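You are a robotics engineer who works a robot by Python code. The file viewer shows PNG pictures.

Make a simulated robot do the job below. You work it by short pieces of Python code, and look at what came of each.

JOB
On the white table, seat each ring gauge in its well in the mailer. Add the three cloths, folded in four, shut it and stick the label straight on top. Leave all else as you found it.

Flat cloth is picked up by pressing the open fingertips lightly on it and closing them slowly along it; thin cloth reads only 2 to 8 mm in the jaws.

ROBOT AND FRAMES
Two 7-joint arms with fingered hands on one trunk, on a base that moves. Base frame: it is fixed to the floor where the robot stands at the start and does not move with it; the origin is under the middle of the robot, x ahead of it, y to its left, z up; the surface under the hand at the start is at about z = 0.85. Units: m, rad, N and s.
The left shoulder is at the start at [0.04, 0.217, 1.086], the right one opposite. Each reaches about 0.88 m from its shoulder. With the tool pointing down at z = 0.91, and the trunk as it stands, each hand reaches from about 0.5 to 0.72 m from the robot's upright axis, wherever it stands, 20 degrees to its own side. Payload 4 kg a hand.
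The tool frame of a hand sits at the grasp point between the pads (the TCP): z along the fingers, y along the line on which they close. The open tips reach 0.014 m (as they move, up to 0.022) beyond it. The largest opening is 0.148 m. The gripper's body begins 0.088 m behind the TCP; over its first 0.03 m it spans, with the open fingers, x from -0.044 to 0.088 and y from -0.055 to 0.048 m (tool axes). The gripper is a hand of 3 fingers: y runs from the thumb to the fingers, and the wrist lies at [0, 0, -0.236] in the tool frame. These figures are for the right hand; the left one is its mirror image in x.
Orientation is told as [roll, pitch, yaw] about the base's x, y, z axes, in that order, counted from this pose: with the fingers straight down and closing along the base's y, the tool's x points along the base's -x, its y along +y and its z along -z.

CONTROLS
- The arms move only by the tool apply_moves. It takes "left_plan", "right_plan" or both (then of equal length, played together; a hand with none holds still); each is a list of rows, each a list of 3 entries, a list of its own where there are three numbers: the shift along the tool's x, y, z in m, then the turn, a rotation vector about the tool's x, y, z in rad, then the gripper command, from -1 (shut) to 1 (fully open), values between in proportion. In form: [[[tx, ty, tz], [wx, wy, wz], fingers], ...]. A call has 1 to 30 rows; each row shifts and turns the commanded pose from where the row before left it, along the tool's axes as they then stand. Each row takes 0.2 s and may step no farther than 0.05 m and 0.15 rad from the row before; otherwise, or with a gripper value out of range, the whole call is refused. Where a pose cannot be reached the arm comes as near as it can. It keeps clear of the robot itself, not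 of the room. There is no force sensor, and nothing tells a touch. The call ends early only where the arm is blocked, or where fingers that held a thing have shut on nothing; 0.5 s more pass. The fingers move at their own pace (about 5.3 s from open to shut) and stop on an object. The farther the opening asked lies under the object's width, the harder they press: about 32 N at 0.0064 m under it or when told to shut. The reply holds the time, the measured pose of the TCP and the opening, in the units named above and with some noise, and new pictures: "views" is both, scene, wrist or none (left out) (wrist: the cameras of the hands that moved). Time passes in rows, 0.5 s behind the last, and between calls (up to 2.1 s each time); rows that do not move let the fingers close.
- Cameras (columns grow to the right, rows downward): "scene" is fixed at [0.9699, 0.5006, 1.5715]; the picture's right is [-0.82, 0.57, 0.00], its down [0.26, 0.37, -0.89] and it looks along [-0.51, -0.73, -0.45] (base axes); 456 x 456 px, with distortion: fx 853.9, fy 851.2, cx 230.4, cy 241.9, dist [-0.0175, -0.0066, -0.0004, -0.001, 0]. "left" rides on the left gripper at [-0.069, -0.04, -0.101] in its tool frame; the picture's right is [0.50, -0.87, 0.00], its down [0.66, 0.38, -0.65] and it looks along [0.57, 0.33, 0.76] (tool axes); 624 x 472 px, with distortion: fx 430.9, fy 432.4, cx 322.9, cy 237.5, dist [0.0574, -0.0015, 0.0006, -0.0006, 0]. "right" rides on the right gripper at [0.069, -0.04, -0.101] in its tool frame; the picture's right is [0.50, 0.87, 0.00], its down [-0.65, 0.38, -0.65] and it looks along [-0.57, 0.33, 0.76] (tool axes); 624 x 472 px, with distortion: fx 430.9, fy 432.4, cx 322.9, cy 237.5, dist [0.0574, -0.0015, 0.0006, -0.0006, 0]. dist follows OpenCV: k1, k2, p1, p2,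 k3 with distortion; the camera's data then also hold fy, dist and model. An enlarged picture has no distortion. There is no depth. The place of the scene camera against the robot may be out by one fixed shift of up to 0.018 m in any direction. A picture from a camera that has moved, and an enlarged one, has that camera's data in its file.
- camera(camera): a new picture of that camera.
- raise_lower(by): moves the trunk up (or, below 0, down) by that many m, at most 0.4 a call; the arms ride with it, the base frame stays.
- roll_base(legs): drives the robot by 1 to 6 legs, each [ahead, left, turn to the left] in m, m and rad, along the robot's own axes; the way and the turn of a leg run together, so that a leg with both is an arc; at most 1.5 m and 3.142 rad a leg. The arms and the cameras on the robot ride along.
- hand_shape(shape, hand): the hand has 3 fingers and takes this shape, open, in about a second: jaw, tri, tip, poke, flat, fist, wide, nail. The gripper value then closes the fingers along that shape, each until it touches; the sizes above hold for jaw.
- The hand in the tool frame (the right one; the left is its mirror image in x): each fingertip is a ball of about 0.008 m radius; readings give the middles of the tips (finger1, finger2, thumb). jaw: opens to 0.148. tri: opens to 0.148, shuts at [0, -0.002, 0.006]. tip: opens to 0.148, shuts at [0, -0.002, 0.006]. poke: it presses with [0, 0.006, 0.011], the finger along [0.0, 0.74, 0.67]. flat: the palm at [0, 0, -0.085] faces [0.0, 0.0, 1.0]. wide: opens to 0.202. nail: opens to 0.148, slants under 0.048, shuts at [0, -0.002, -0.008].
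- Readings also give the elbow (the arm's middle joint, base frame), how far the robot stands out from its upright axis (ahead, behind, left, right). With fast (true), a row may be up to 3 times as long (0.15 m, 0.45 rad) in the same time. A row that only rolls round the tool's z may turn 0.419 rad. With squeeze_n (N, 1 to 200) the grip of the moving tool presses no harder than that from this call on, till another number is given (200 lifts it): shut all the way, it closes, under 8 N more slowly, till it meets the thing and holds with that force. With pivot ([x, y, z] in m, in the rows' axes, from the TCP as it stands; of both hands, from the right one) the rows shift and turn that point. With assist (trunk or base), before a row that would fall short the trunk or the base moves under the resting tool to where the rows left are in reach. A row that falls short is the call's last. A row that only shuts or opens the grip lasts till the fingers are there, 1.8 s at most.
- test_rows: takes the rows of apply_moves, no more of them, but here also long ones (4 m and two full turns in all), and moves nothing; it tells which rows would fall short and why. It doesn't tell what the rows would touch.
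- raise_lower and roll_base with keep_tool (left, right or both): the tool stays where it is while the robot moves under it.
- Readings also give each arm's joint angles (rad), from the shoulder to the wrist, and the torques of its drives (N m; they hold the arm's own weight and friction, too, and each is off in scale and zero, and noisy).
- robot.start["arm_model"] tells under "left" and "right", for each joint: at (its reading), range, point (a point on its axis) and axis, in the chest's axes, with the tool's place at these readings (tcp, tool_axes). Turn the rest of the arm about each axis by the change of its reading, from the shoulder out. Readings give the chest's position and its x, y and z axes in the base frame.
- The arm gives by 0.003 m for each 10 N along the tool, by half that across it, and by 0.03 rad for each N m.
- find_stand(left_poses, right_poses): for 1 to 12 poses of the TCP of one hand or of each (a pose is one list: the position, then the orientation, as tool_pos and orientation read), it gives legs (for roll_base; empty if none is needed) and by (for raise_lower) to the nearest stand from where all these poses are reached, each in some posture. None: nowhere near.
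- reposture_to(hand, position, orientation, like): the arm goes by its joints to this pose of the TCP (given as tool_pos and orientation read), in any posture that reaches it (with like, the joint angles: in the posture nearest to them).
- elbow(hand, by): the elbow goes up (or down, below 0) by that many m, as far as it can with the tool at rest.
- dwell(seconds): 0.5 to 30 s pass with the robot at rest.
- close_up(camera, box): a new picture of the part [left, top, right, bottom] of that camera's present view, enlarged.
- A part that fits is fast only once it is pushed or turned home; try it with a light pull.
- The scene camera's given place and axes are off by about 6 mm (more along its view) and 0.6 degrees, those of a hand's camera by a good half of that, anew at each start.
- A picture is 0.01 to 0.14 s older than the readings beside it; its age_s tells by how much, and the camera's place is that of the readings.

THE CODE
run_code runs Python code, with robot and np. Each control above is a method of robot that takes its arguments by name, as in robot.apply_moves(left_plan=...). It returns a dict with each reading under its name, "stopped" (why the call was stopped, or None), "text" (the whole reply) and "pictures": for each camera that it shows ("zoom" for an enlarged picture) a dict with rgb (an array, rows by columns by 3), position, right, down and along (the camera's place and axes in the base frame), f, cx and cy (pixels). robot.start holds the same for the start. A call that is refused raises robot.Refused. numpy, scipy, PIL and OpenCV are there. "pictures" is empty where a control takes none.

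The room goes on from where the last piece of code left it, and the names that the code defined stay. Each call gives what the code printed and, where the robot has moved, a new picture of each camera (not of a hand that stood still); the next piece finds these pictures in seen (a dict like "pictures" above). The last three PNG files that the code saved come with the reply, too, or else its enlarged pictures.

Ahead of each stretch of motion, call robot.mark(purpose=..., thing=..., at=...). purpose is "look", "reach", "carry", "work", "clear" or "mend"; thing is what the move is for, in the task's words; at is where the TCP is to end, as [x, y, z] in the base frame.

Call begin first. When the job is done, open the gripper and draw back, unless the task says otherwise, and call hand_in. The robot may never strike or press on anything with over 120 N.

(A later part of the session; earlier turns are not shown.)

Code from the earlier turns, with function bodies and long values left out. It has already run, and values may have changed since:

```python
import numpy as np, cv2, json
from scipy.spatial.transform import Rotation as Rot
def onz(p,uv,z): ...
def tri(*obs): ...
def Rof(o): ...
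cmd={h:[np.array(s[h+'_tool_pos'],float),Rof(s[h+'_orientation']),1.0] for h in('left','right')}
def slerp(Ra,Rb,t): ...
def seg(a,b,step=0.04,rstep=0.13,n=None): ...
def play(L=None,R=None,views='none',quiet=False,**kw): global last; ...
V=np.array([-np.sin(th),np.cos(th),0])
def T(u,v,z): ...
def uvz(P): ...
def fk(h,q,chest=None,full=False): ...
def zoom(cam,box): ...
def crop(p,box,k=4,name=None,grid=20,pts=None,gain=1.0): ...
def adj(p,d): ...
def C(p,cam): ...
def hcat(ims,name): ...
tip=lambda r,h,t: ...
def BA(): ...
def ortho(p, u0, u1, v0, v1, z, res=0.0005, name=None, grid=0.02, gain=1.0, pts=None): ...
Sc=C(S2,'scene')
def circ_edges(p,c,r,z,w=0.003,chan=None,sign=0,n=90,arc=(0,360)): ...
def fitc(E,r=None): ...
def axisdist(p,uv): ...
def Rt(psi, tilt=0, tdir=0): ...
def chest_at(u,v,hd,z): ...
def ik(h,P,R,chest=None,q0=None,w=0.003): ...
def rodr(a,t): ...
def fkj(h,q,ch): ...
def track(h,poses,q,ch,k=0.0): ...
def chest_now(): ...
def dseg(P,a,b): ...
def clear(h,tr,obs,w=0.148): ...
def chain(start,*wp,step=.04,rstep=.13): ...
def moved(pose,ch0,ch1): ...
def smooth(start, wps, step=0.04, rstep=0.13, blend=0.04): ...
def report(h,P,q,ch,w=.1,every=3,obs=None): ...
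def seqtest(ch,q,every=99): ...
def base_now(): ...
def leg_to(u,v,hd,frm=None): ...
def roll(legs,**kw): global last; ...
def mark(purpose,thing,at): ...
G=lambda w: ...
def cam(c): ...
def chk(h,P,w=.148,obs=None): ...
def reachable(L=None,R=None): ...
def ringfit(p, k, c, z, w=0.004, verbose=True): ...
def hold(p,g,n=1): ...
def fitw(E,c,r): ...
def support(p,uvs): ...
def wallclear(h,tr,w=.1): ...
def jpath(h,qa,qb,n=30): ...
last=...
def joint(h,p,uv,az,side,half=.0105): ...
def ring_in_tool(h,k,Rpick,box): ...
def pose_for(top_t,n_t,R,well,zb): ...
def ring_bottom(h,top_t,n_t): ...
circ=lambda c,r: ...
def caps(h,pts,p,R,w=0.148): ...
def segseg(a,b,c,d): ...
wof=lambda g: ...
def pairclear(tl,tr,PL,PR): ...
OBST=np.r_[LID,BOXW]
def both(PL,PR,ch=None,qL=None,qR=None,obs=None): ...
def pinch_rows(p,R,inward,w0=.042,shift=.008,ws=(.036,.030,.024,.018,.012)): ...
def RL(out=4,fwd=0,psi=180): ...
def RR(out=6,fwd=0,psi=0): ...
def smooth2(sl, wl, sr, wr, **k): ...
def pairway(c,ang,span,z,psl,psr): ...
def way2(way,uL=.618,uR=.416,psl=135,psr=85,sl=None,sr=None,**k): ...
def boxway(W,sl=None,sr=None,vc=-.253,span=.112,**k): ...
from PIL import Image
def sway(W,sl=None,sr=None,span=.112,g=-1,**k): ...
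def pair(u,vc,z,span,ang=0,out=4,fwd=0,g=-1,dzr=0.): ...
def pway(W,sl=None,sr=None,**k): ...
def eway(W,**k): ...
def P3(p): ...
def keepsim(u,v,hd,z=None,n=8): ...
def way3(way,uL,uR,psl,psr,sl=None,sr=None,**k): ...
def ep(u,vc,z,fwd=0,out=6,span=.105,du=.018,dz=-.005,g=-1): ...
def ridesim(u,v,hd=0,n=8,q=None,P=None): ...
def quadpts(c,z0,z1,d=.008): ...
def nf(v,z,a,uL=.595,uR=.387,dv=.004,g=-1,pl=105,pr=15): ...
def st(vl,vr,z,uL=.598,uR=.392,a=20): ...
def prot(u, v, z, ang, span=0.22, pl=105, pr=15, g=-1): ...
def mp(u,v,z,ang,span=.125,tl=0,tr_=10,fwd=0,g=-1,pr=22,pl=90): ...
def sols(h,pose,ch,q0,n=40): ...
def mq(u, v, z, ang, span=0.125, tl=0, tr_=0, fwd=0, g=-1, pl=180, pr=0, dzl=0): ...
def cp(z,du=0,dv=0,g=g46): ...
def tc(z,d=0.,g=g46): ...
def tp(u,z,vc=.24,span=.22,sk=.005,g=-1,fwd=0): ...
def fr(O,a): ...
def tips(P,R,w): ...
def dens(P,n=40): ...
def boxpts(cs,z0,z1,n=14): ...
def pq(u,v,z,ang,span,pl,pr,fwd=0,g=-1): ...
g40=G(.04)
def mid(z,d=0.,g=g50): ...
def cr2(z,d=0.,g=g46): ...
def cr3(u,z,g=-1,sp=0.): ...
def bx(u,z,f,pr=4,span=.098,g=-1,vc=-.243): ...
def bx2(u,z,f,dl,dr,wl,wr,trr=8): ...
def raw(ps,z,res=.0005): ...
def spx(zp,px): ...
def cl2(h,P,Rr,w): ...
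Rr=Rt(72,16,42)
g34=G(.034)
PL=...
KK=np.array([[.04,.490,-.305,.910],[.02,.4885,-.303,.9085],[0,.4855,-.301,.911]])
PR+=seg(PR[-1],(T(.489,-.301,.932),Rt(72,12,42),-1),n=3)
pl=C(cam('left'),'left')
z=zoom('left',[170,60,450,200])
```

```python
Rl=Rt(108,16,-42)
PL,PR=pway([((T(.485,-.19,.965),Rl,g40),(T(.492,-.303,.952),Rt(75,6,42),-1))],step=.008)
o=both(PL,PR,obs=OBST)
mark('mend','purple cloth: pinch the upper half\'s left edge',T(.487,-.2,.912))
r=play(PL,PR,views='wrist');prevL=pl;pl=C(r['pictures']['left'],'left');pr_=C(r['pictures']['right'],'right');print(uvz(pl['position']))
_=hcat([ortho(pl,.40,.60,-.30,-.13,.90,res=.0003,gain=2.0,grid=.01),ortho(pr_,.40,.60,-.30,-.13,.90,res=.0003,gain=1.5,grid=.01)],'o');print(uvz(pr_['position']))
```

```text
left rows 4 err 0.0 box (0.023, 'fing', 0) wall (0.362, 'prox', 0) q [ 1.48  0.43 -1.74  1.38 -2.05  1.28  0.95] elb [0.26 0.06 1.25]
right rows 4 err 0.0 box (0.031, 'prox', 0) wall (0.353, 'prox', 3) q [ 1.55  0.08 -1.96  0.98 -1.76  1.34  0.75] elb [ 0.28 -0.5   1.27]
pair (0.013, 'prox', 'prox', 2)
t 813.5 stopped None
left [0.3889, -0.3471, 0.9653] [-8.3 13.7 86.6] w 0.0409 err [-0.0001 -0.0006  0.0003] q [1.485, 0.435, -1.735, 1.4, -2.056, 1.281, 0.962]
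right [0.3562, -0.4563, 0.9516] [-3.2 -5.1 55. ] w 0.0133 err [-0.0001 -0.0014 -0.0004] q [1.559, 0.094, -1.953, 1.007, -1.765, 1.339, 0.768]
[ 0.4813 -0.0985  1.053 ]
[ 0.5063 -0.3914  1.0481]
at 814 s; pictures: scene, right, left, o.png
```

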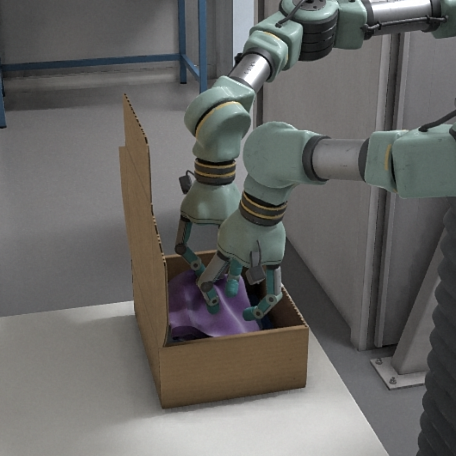

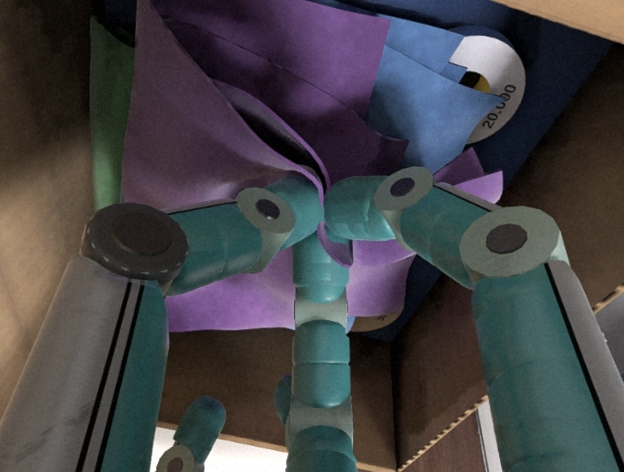

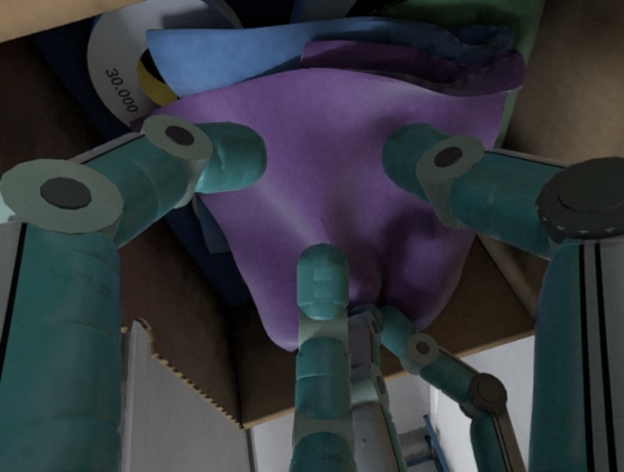

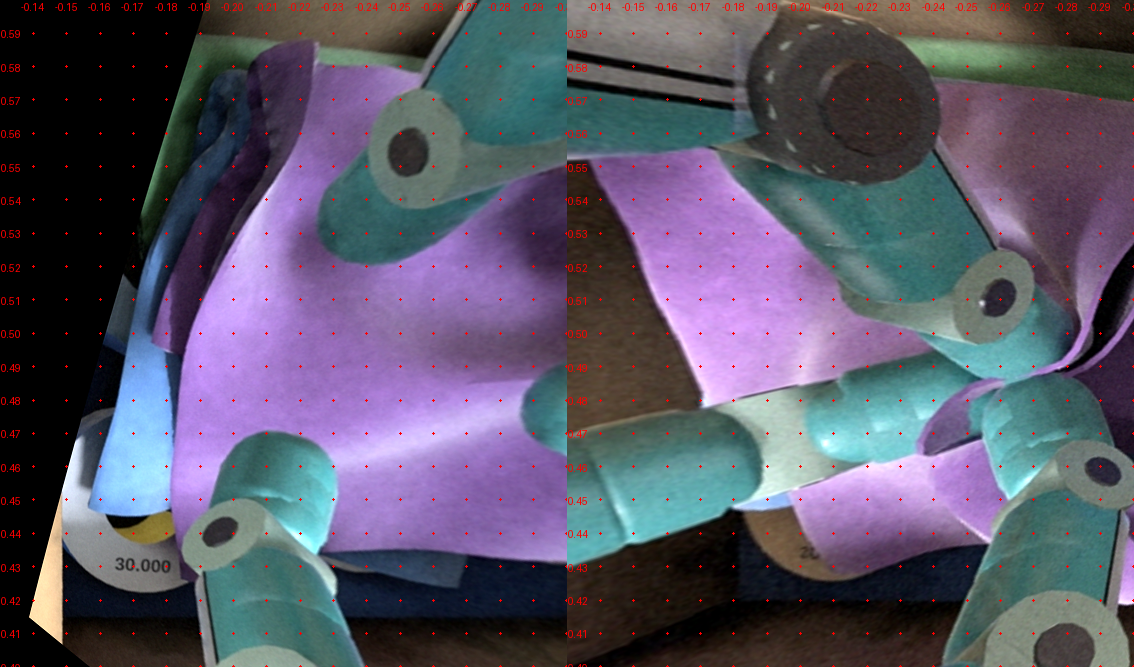

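```python
for ps,tl,td,w,P in[(108,19,-42,.06,(.505,-.196,.9165)),(112,19,-38,.06,(.506,-.194,.9165)),(116,20,-34,.06,(.508,-.191,.917)),(112,18,-38,.07,(.509,-.196,.917))]:
    Rl=Rt(ps,tl,td);tr,c,e=cl2('left',T(*P),Rl,w);trR=track('right',[tuple(cmd['right'])],last['right_joint angles'],chest_now())
    print('L',ps,tl,w,c,e,np.round(tips(T(*P),Rl,w),3).tolist(),pairclear(tr[-1:],trR,[(0,0,G(w))],[cmd['right']]))
```

```text
L 108 19 0.06 [('prox', 0.008), ('fing', 0.009)] 0.0001 [[0.498, -0.234, 0.917], [0.48, -0.173, 0.898], [0.542, -0.185, 0.917]] (0.013, 'prox', 'fing', 0)
L 112 19 0.06 [('prox', 0.009), ('fing', 0.011)] 0.0001 [[0.501, -0.232, 0.917], [0.479, -0.173, 0.898], [0.542, -0.18, 0.917]] (0.014, 'prox', 'fing', 0)
L 116 20 0.06 [('prox', 0.01), ('fing', 0.011)] 0.0001 [[0.506, -0.229, 0.918], [0.48, -0.172, 0.898], [0.543, -0.175, 0.918]] (0.017, 'prox', 'fing', 0)
L 112 18 0.07 [('prox', 0.01), ('fing', 0.012)] 0.0001 [[0.504, -0.239, 0.918], [0.478, -0.172, 0.898], [0.55, -0.18, 0.918]] (0.01, 'prox', 'fing', 0)
at 814 s; pictures: none, as the robot has not moved
```

```python
Rl=Rt(108,19,-42);g6=G(.06)
PL=seg(cmd['left'],(T(.50,-.192,.955),Rl,g6),n=4);PL+=seg(PL[-1],(T(.504,-.194,.9165),Rl,g6),n=5)
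o=both(PL,[tuple(cmd['right'])]*len(PL),obs=OBST)
r=play(PL,None,views='wrist')
z=zoom('scene',[160,270,280,350]);Image.fromarray(np.clip(z['rgb']*1.4,0,255).astype(np.uint8)).save('o.png')
```

```text
left rows 9 err 0.0001 box (0.005, 'prox', 6) wall (0.346, 'fing', 8) q [ 1.37  0.39 -1.71  1.25 -2.06  1.15  0.92] elb [0.26 0.05 1.21]
right rows 9 err 0.0001 box (0.042, 'fing', 0) wall (0.353, 'prox', 8) q [ 1.55  0.09 -1.95  0.98 -1.76  1.34  0.75] elb [ 0.28 -0.5   1.27]
pair (0.003, 'prox', 'prox', 4)
t 816.5 stopped None
left [0.4058, -0.3569, 0.9156] [-9.9 16.4 86.1] w 0.0609 err [ 0.0004 -0.0001 -0.0009] q [1.372, 0.401, -1.71, 1.274, -2.073, 1.15, 0.932]
at 817 s; pictures: scene, left, o.png
```

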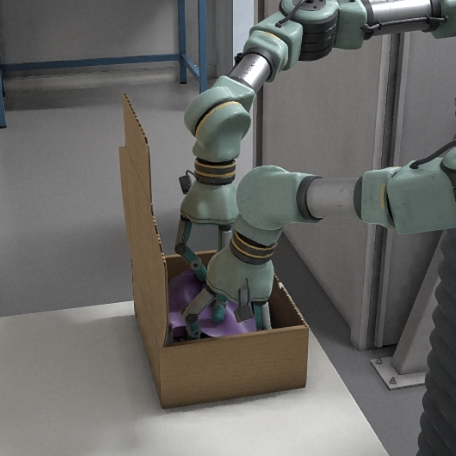

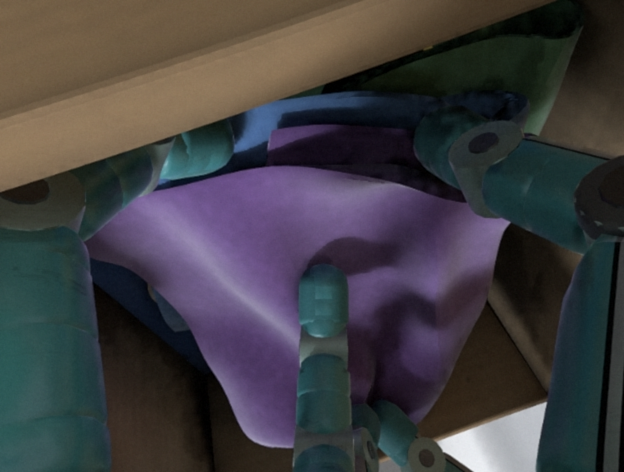

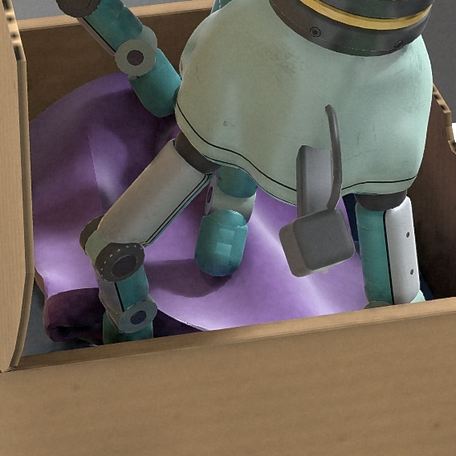

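```python
KK=np.array([[.06,.504,-.194,.9165],[.045,.502,-.203,.9145],[.03,.497,-.2055,.9135],[0,.488,-.202,.916]])
PL=[]
for w in np.linspace(.056,0,15):
    q=[np.interp(-w,-KK[:,0],KK[:,j]) for j in(1,2,3)];PL.append((T(*q),Rl,G(max(w-.004,0)) if w>.005 else -1))
PL+=hold(PL[-1],-1,4)
PL+=seg(PL[-1],(T(.492,-.198,.945),Rt(108,10,-42),-1),n=4)
o=both(PL,[tuple(cmd['right'])]*len(PL),obs=OBST)
r=play(PL,None,views='wrist')
z=zoom('scene',[160,260,280,350]);Image.fromarray(np.clip(z['rgb']*1.4,0,255).astype(np.uint8)).save('o.png')
```

```text
left rows 23 err 0.0001 box (0.009, 'prox', 0) wall (0.347, 'fing', 0) q [ 1.47  0.31 -1.77  1.19 -1.99  1.36  0.83] elb [0.27 0.02 1.25]
right rows 23 err 0.0001 box (0.042, 'fing', 0) wall (0.353, 'prox', 22) q [ 1.55  0.09 -1.95  0.98 -1.76  1.34  0.75] elb [ 0.28 -0.5   1.27]
pair (0.009, 'prox', 'prox', 22)
t 821.6 stopped None
left [0.3934, -0.3578, 0.9449] [-5.1  8.7 87.1] w 0.0133 err [ 0.0007 -0.0014 -0.0001] q [1.471, 0.321, -1.766, 1.208, -1.998, 1.356, 0.838]
at 822 s; pictures: scene, left, o.png
```

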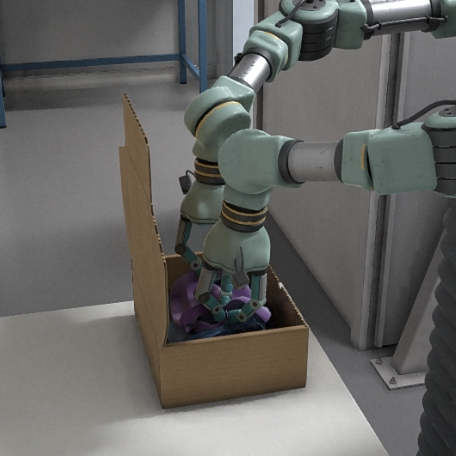

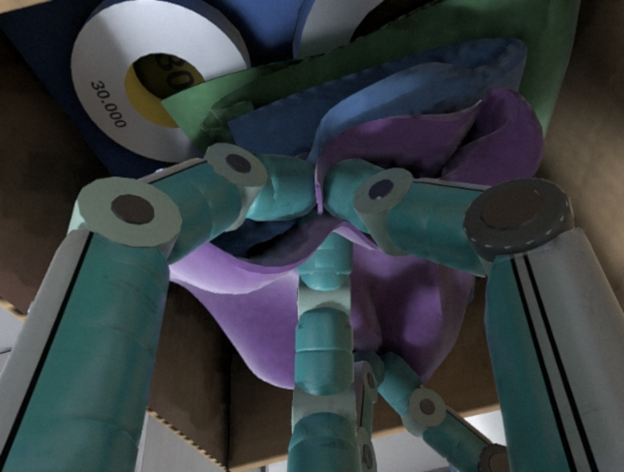

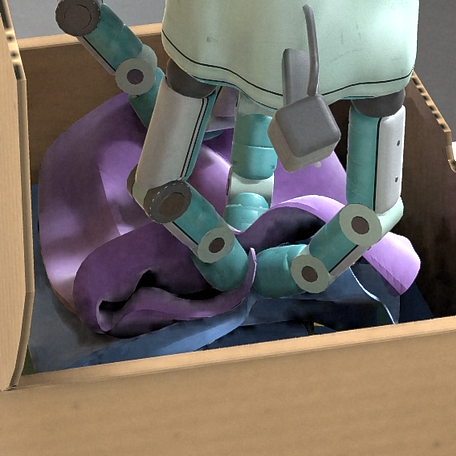

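```python
Rl2=Rt(108,10,-42)
PL=seg(cmd['left'],(T(.488,-.186,.922),Rl2,-1),n=4);PL+=seg(PL[-1],(T(.487,-.183,.9125),Rl2,-1),n=2)
for i in range(1,7): PL.append((T(.487,-.183-.001*i,.9125+.0008*i),Rl2,G(.012+.003*i)))
PL+=hold(PL[-1],G(.03),2);PL+=seg(PL[-1],(T(.488,-.192,.94),Rl2,G(.03)),n=4)
o=both(PL,[tuple(cmd['right'])]*len(PL),obs=OBST)
mark('mend','blue cloth: lay its edge back',PL[-1][0])
r=play(PL,None,views='wrist')
z=zoom('scene',[160,260,280,350]);Image.fromarray(np.clip(z['rgb']*1.4,0,255).astype(np.uint8)).save('o.png')
```

```text
left rows 18 err 0.0001 box (0.005, 'prox', 6) wall (0.357, 'prox', 0) q [ 1.46  0.33 -1.77  1.21 -2.    1.35  0.84] elb [0.27 0.03 1.24]
right rows 18 err 0.0001 box (0.042, 'fing', 0) wall (0.353, 'prox', 17) q [ 1.55  0.09 -1.95  0.98 -1.76  1.34  0.75] elb [ 0.28 -0.5   1.27]
pair (0.007, 'prox', 'prox', 17)
t 825.8 stopped None
left [0.392, -0.35, 0.9393] [-5.1  8.7 87.1] w 0.0278 err [ 0.0009 -0.0006 -0.0007] q [1.463, 0.342, -1.768, 1.234, -2.009, 1.346, 0.85]
at 826 s; pictures: scene, left, o.png
```

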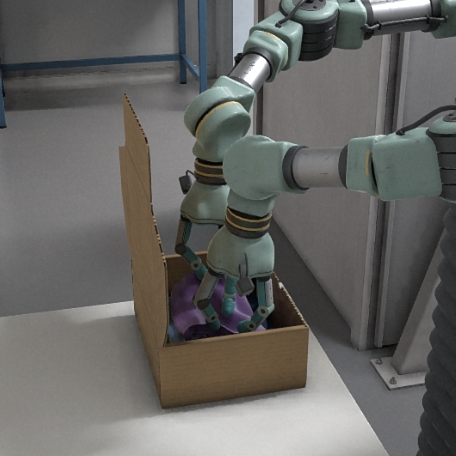

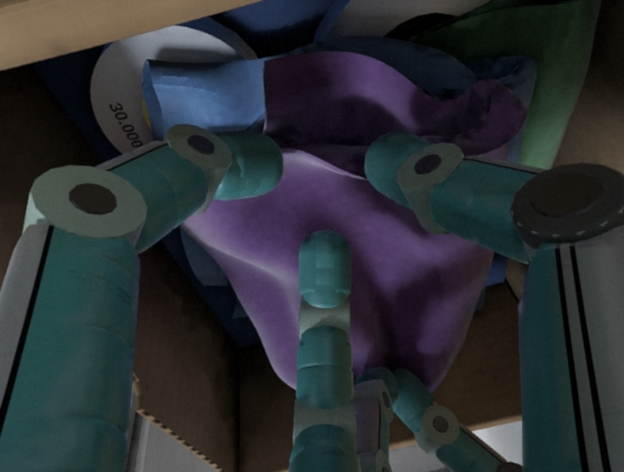

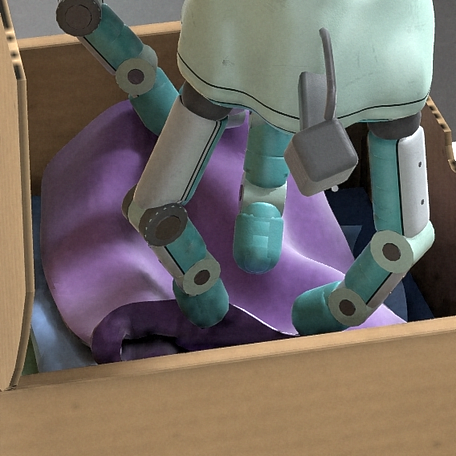

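```python
zs_=z;pl=C(r['pictures']['left'],'left');pr_=C(cam('right'),'right')
LE=dens([(190,200),(283,150),(305,152),(330,163),(365,177),(440,195)],15)
for px in[(300,338),(270,324),(232,303),(170,300),(130,308)]:
    q=spx(zs_,px);res=[tri((Sc,tuple(q)),(pl,tuple(a))) for a in LE];E=np.array([x[1][0] for x in res]);i=E.argmin()
    print(px,LE[i].round(),uvz(res[i][0]).round(3),round(E[i],4))
print(uvz(pl['position']),uvz(pr_['position']))
print('lower corner',[uvz(onz(pl,(264,62),z_)).round(3).tolist() for z_ in(.89,.90,.91)])
print('tips',[uvz(np.array(last['left_tool_pos'])+Rof(last['left_orientation'])@np.array(t)).round(3).tolist() for t in last['left_fingertips']])
_=hcat([ortho(pl,.40,.60,-.30,-.13,.91,res=.0003,gain=2.2,grid=.01),ortho(pr_,.40,.60,-.36,-.13,.91,res=.0003,gain=1.5,grid=.01)],'o')
z=zoom('left',[200,30,460,230]);Image.fromarray(np.clip(z['rgb']*2.8,0,255).astype(np.uint8)).save('o2.png')
```

```text
(300, 338) [270. 157.] [ 0.474 -0.193  0.907] 0.0002
(270, 324) [305. 152.] [ 0.488 -0.186  0.919] 0.0001
(232, 303) [352. 172.] [ 0.5   -0.193  0.926] 0.0001
(170, 300) [408. 187.] [ 0.52  -0.213  0.918] 0.0003
(130, 308) [435. 194.] [ 0.532 -0.23   0.907] 0.0004
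[ 0.4926 -0.1062  1.033 ] [ 0.5061 -0.3915  1.0484]
lower corner [[0.481, -0.168, 0.89], [0.482, -0.164, 0.9], [0.483, -0.16, 0.91]]
tips [[0.474, -0.178, 0.929], [0.485, -0.216, 0.935], [0.512, -0.186, 0.936]]
at 826 s; pictures: o.png, o2.png
```

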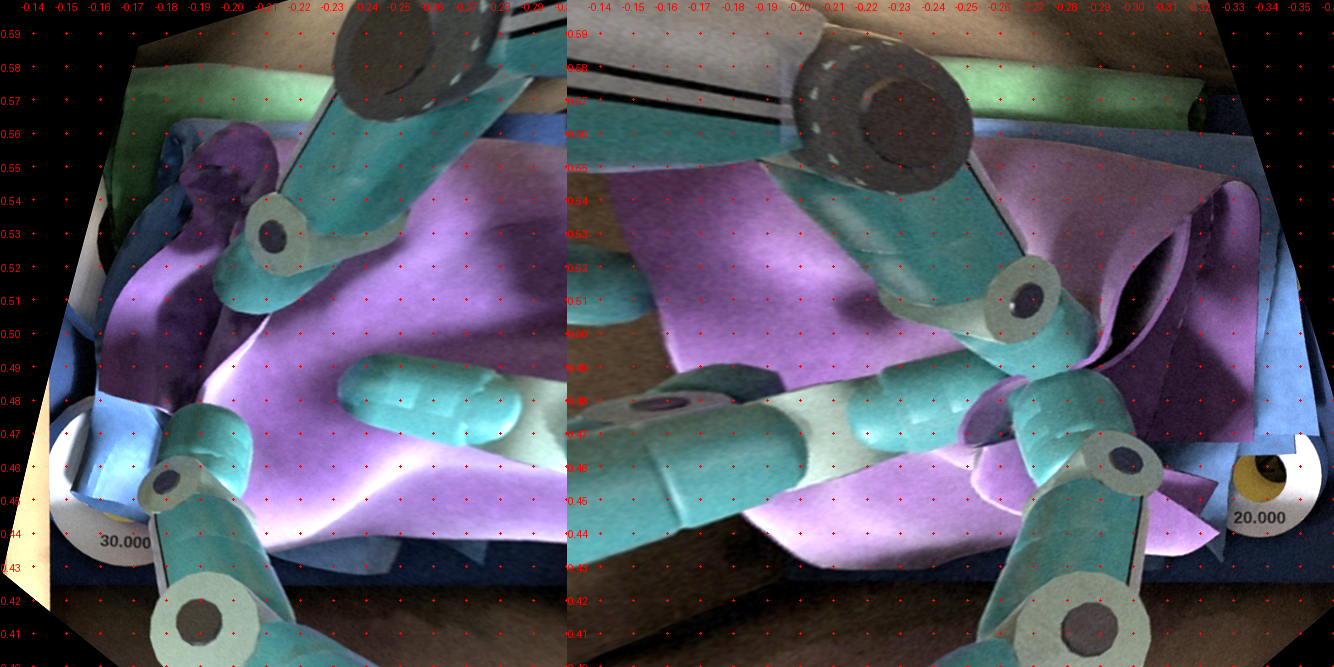

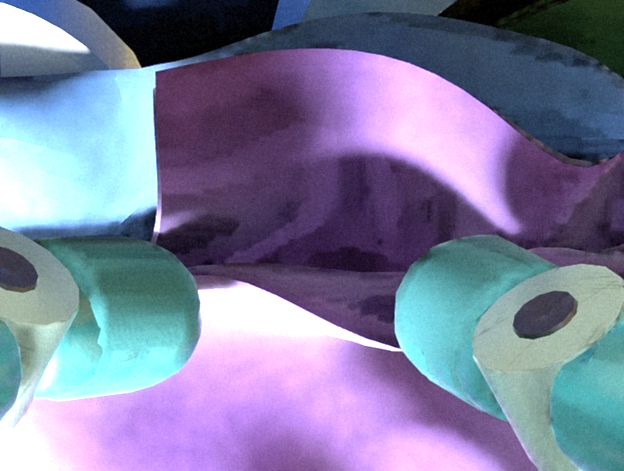

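```python
PL=seg(cmd['left'],(T(.492,-.190,.9235),Rl2,G(.032)),n=3)
for i in range(1,9): PL.append((T(.492+.002*i/8,-.190-.005*i/8,.9235),Rl2,G(.03*(1-i/7)) if i<7 else -1))
PL+=hold(PL[-1],-1,4);PL+=seg(PL[-1],(T(.496,-.196,.95),Rt(108,6,-42),-1),n=4)
o=both(PL,[tuple(cmd['right'])]*len(PL),obs=OBST)
mark('mend','purple cloth: pinch the upper half\'s left edge',PL[-1][0])
r=play(PL,None,views='wrist')
z=zoom('scene',[160,260,280,350]);Image.fromarray(np.clip(z['rgb']*1.4,0,255).astype(np.uint8)).save('o.png')
```

```text
left rows 19 err 0.0001 box (0.01, 'prox', 2) wall (0.35, 'prox', 18) q [ 1.49  0.25 -1.79  1.08 -1.95  1.44  0.73] elb [ 0.27 -0.    1.25]
right rows 19 err 0.0001 box (0.042, 'fing', 0) wall (0.353, 'prox', 18) q [ 1.55  0.09 -1.95  0.98 -1.76  1.34  0.75] elb [ 0.28 -0.5   1.27]
pair (0.009, 'prox', 'prox', 18)
t 833.0 stopped None
left [0.3978, -0.3575, 0.9502] [-2.9  5.  87.5] w 0.0 err [ 0.0006 -0.0016  0.0002] q [1.496, 0.26, -1.794, 1.094, -1.955, 1.443, 0.742]
at 833 s; pictures: scene, left, o.png
```

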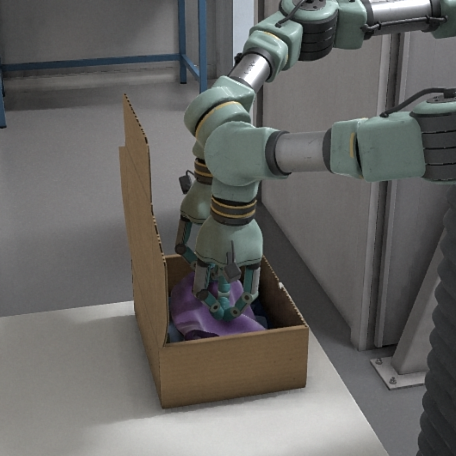

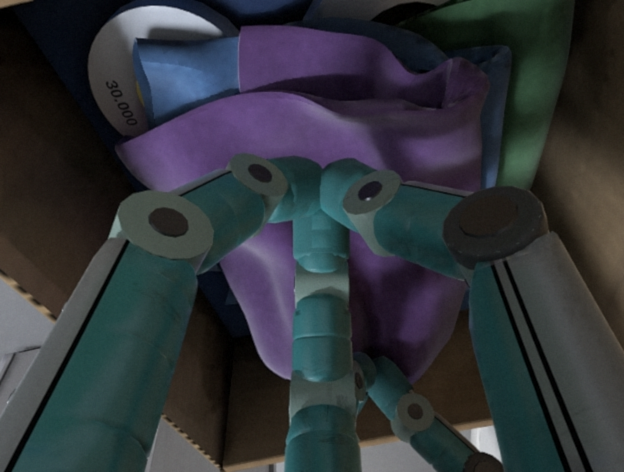

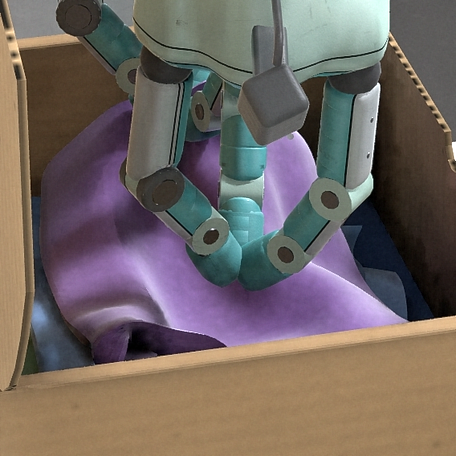

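```python
def RF(ps,f): return Rot.from_rotvec(-V*np.radians(f)).as_matrix()@Rt(ps)
lw=(T(.47,-.165,1.01),Rt(130,3,-42),g34)
PL,PR=pway([((T(.485,-.18,.985),Rt(115,5,-42),g34),(T(.505,-.303,.972),RF(75,6),-1)),(lw,(T(.548,-.303,.982),RF(75,15),-1)),(lw,(T(.55,-.305,.958),RF(75,16),-1))],step=.012,blend=.01)
o=both(PL,PR,obs=OBST)
mark('mend','purple cloth: feed the upper half back to even the fold',PR[-1][0])
r=play(PL,PR,views='wrist')
z=zoom('scene',[150,240,290,350]);Image.fromarray(np.clip(z['rgb']*1.4,0,255).astype(np.uint8)).save('o.png')
```

```text
left rows 11 err 0.0001 box (0.032, 'fing', 0) wall (0.352, 'prox', 0) q [ 1.6   0.36 -1.78  1.27 -1.97  1.59  1.12] elb [0.27 0.04 1.29]
right rows 11 err 0.0001 box (0.008, 'prox', 8) wall (0.3, 'fing', 10) q [ 1.54  0.01 -2.    0.84 -1.87  1.23  0.81] elb [ 0.28 -0.47  1.27]
pair (-0.0, 'prox', 'prox', 0)
t 835.7 stopped None
left [0.3839, -0.3193, 1.0104] [ -0.4   2.8 109.6] w 0.0339 err [ 0.0003 -0.0015  0.0004] q [1.609, 0.37, -1.782, 1.283, -1.969, 1.599, 1.129]
right [0.4102, -0.4784, 0.9576] [-15.3  -3.9  55.2] w 0.0133 err [ 0.0002 -0.0015 -0.0004] q [1.555, 0.014, -1.998, 0.864, -1.871, 1.239, 0.82]
at 836 s; pictures: scene, right, left, o.png
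```

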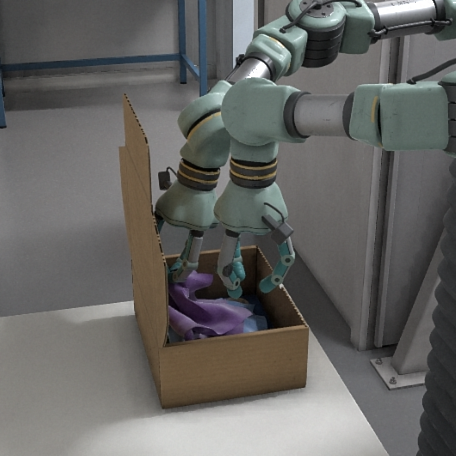

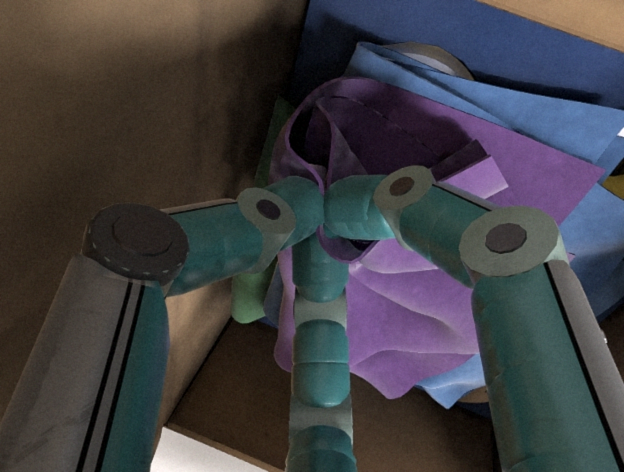

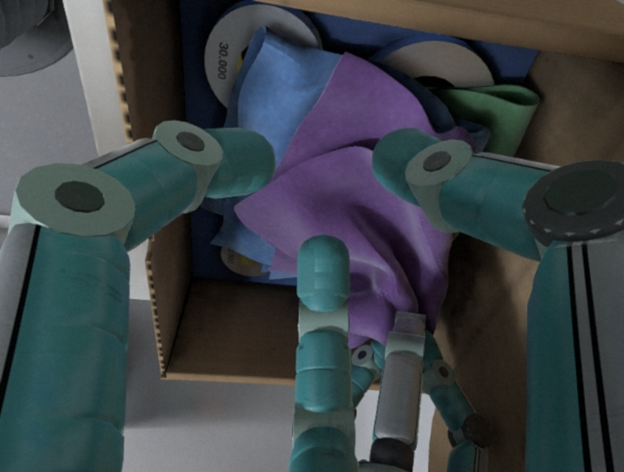

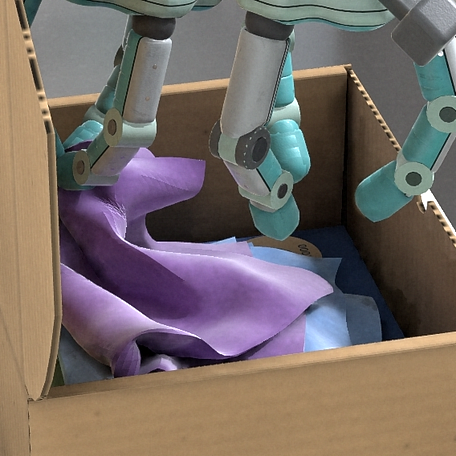

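```python
pr=cam('right');pl=cam('left');ps=cam('scene')
Image.fromarray(pr['rgb']).resize((1248,944)).save('a.png');Image.fromarray(pl['rgb']).resize((1248,944)).save('b.png');Image.fromarray(ps['rgb']).resize((912,912)).save('c.png')
print(cmd)
```

```text
<lambda> (w)
<lambda> (g)
{'left': [array([ 0.3836, -0.3178,  1.01  ]), array([[ 0.3365, -0.9414,  0.0243],
       [-0.9403, -0.3373, -0.0463],
       [ 0.0518, -0.0073, -0.9986]]), -0.5405405405405405], 'right': [array([ 0.41  , -0.4769,  0.958 ]), array([[-0.5685, -0.781 ,  0.2585],
       [-0.8196,  0.5649, -0.0956],
       [-0.0713, -0.2662, -0.9613]]), -1]}
at 836 s; pictures: a.png, b.png, c.png
```

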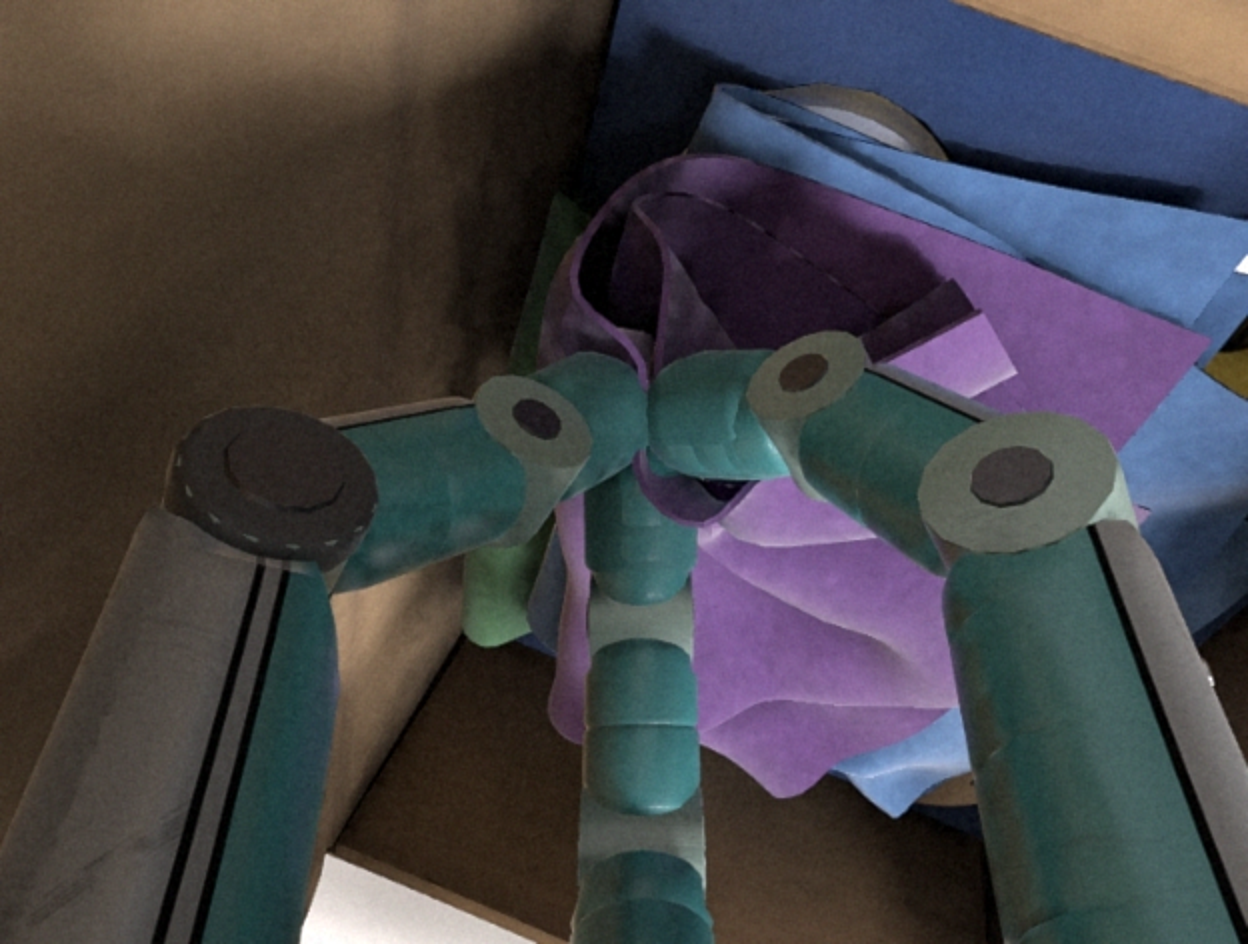

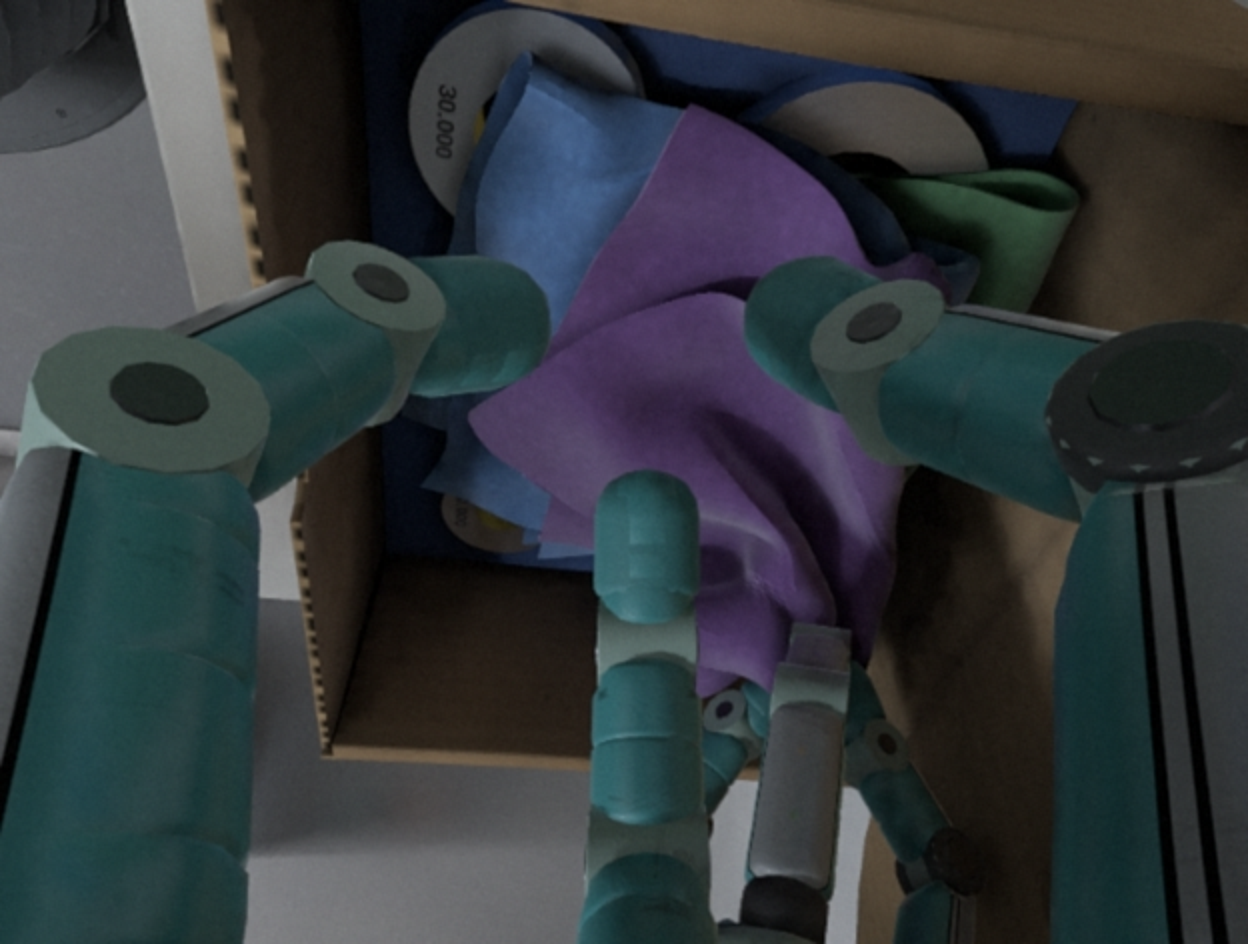

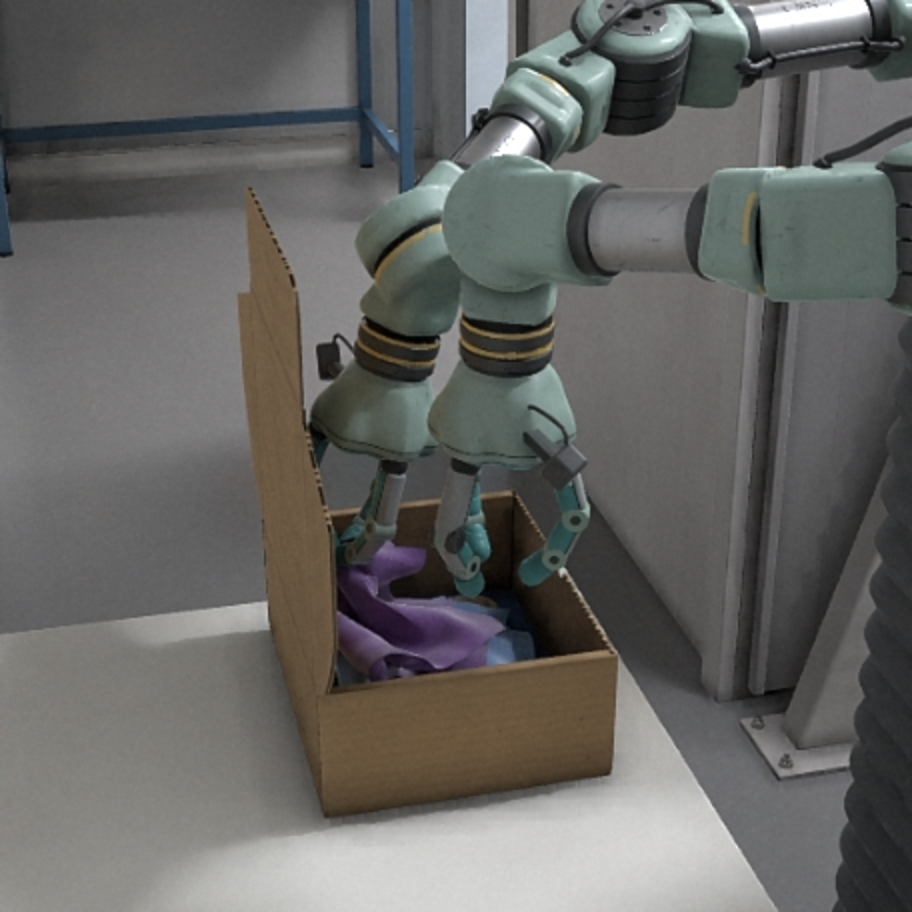

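```python
sz=zoom('scene',[150,250,290,360])
Image.fromarray(sz['rgb']).resize((1120,880)).save('a.png')
print(sz['rgb'].shape)
def t2(a,b):
    r=tri((pr,np.array(a)/2),(pl,np.array(b)/2))
    return r
# upper left-front corner: right pic (781,797) left pic (470,416); lower right-front corner: right (1208,338), left (543,540)
for n,a,b in [('UL',(781,797),(470,416)),('LR',(1208,338),(543,540)),('blueLF',(893,815),(528,54))]:
    r=t2(a,b); print(n,r)
for n,b in [('lower LF',(690,105)),('UL',(470,416)),('LR',(543,540))]:
    for z in (.89,.9,.91,.92): print(n,z,uvz(onz(pl,np.array(b)/2,z)))
for n,b in [('rpic 781,797',(781,797)),('LR',(1208,338))]:
    for z in (.89,.9,.91,.92): print(n,z,uvz(onz(pr,np.array(b)/2,z)))
```

```text
(456, 456, 3)
UL (array([ 0.3645, -0.3632,  0.9442]), [0.02829728358256368, 0.02829728358256373])
LR (array([ 0.3212, -0.4652,  0.889 ]), [0.0013699813126477885, 0.0013699813126478962])
blueLF (array([ 0.3633, -0.3008,  0.8909]), [4.388981513762271e-05, 4.3889815137585997e-05])
lower LF 0.89 [ 0.485  -0.1613  0.89  ]
lower LF 0.9 [ 0.4836 -0.1578  0.9   ]
lower LF 0.91 [ 0.4822 -0.1543  0.91  ]
lower LF 0.92 [ 0.4808 -0.1509  0.92  ]
UL 0.89 [ 0.4352 -0.2677  0.89  ]
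UL 0.9 [ 0.4361 -0.2594  0.9   ]
UL 0.91 [ 0.4369 -0.251   0.91  ]
UL 0.92 [ 0.4378 -0.2427  0.92  ]
LR 0.89 [ 0.4637 -0.3228  0.89  ]
LR 0.9 [ 0.4633 -0.3119  0.9   ]
LR 0.91 [ 0.4629 -0.301   0.91  ]
LR 0.92 [ 0.4624 -0.2902  0.92  ]
rpic 781,797 0.89 [ 0.4763 -0.141   0.89  ]
rpic 781,797 0.9 [ 0.4802 -0.1552  0.9   ]
rpic 781,797 0.91 [ 0.4841 -0.1695  0.91  ]
rpic 781,797 0.92 [ 0.488  -0.1837  0.92  ]
LR 0.89 [ 0.4617 -0.3255  0.89  ]
LR 0.9 [ 0.4664 -0.3289  0.9   ]
LR 0.91 [ 0.4712 -0.3323  0.91  ]
LR 0.92 [ 0.476  -0.3357  0.92  ]
at 836 s; pictures: a.png
```

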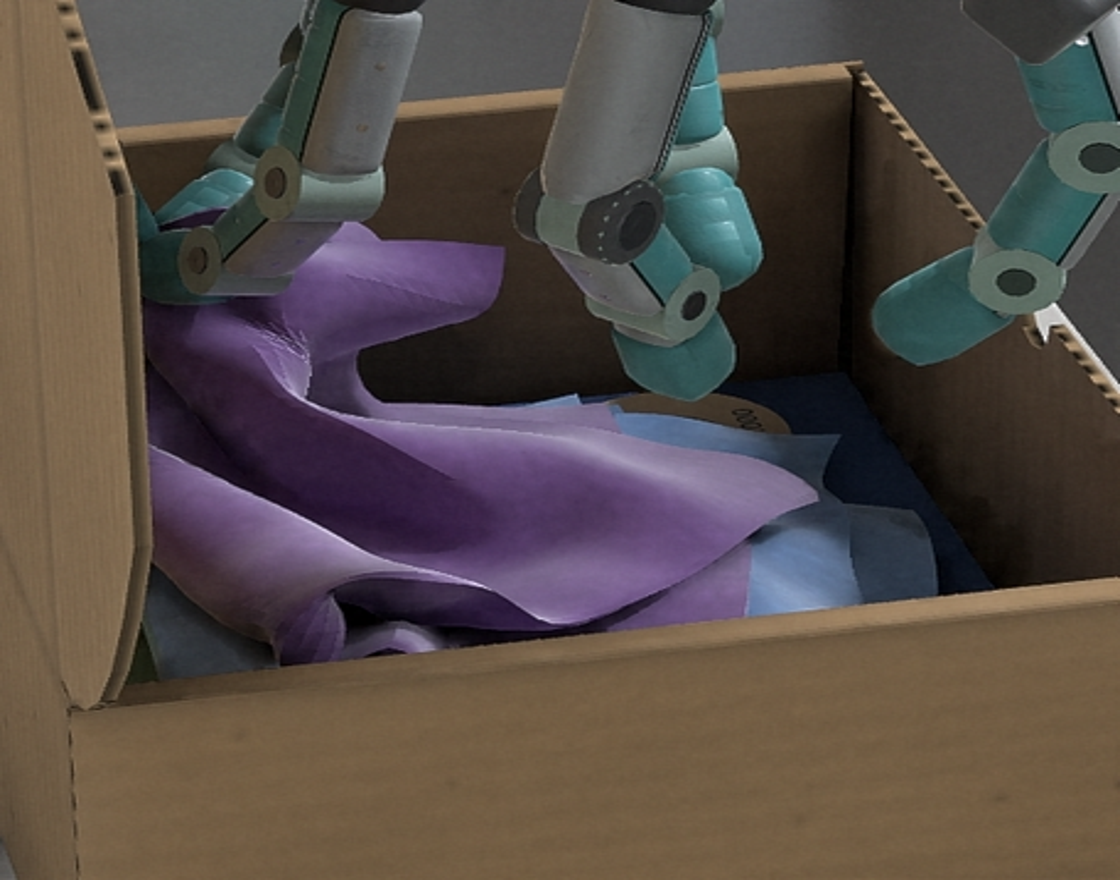

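```python
def sp(x,y): return spx(sz,(x*456/1120,y*456/880))
print(sz['f'],sz['cx'],sz['cy'],{k:v for k,v in sz.items() if k!='rgb'})
Image.fromarray(sz['rgb']).resize((912,912)).save('a.png')
lz=zoom('left',[190,40,460,310]);Image.fromarray(np.clip(lz['rgb']*1.7,0,255).astype(np.uint8)).resize((lz['rgb'].shape[1]*2,lz['rgb'].shape[0]*2)).save('b.png');print(lz['rgb'].shape)
```

```text
2779.7 261.7 21.8 {'position': array([0.9699, 0.5006, 1.5715]), 'right': array([-0.8226,  0.5686,  0.    ]), 'down': array([ 0.2577,  0.3729, -0.8913]), 'along': array([-0.5068, -0.7333, -0.4533]), 'f': 2779.7, 'cx': 261.7, 'cy': 21.8, 'age_s': 0.044}
(471, 624, 3)
at 836 s; pictures: a.png, b.png
```

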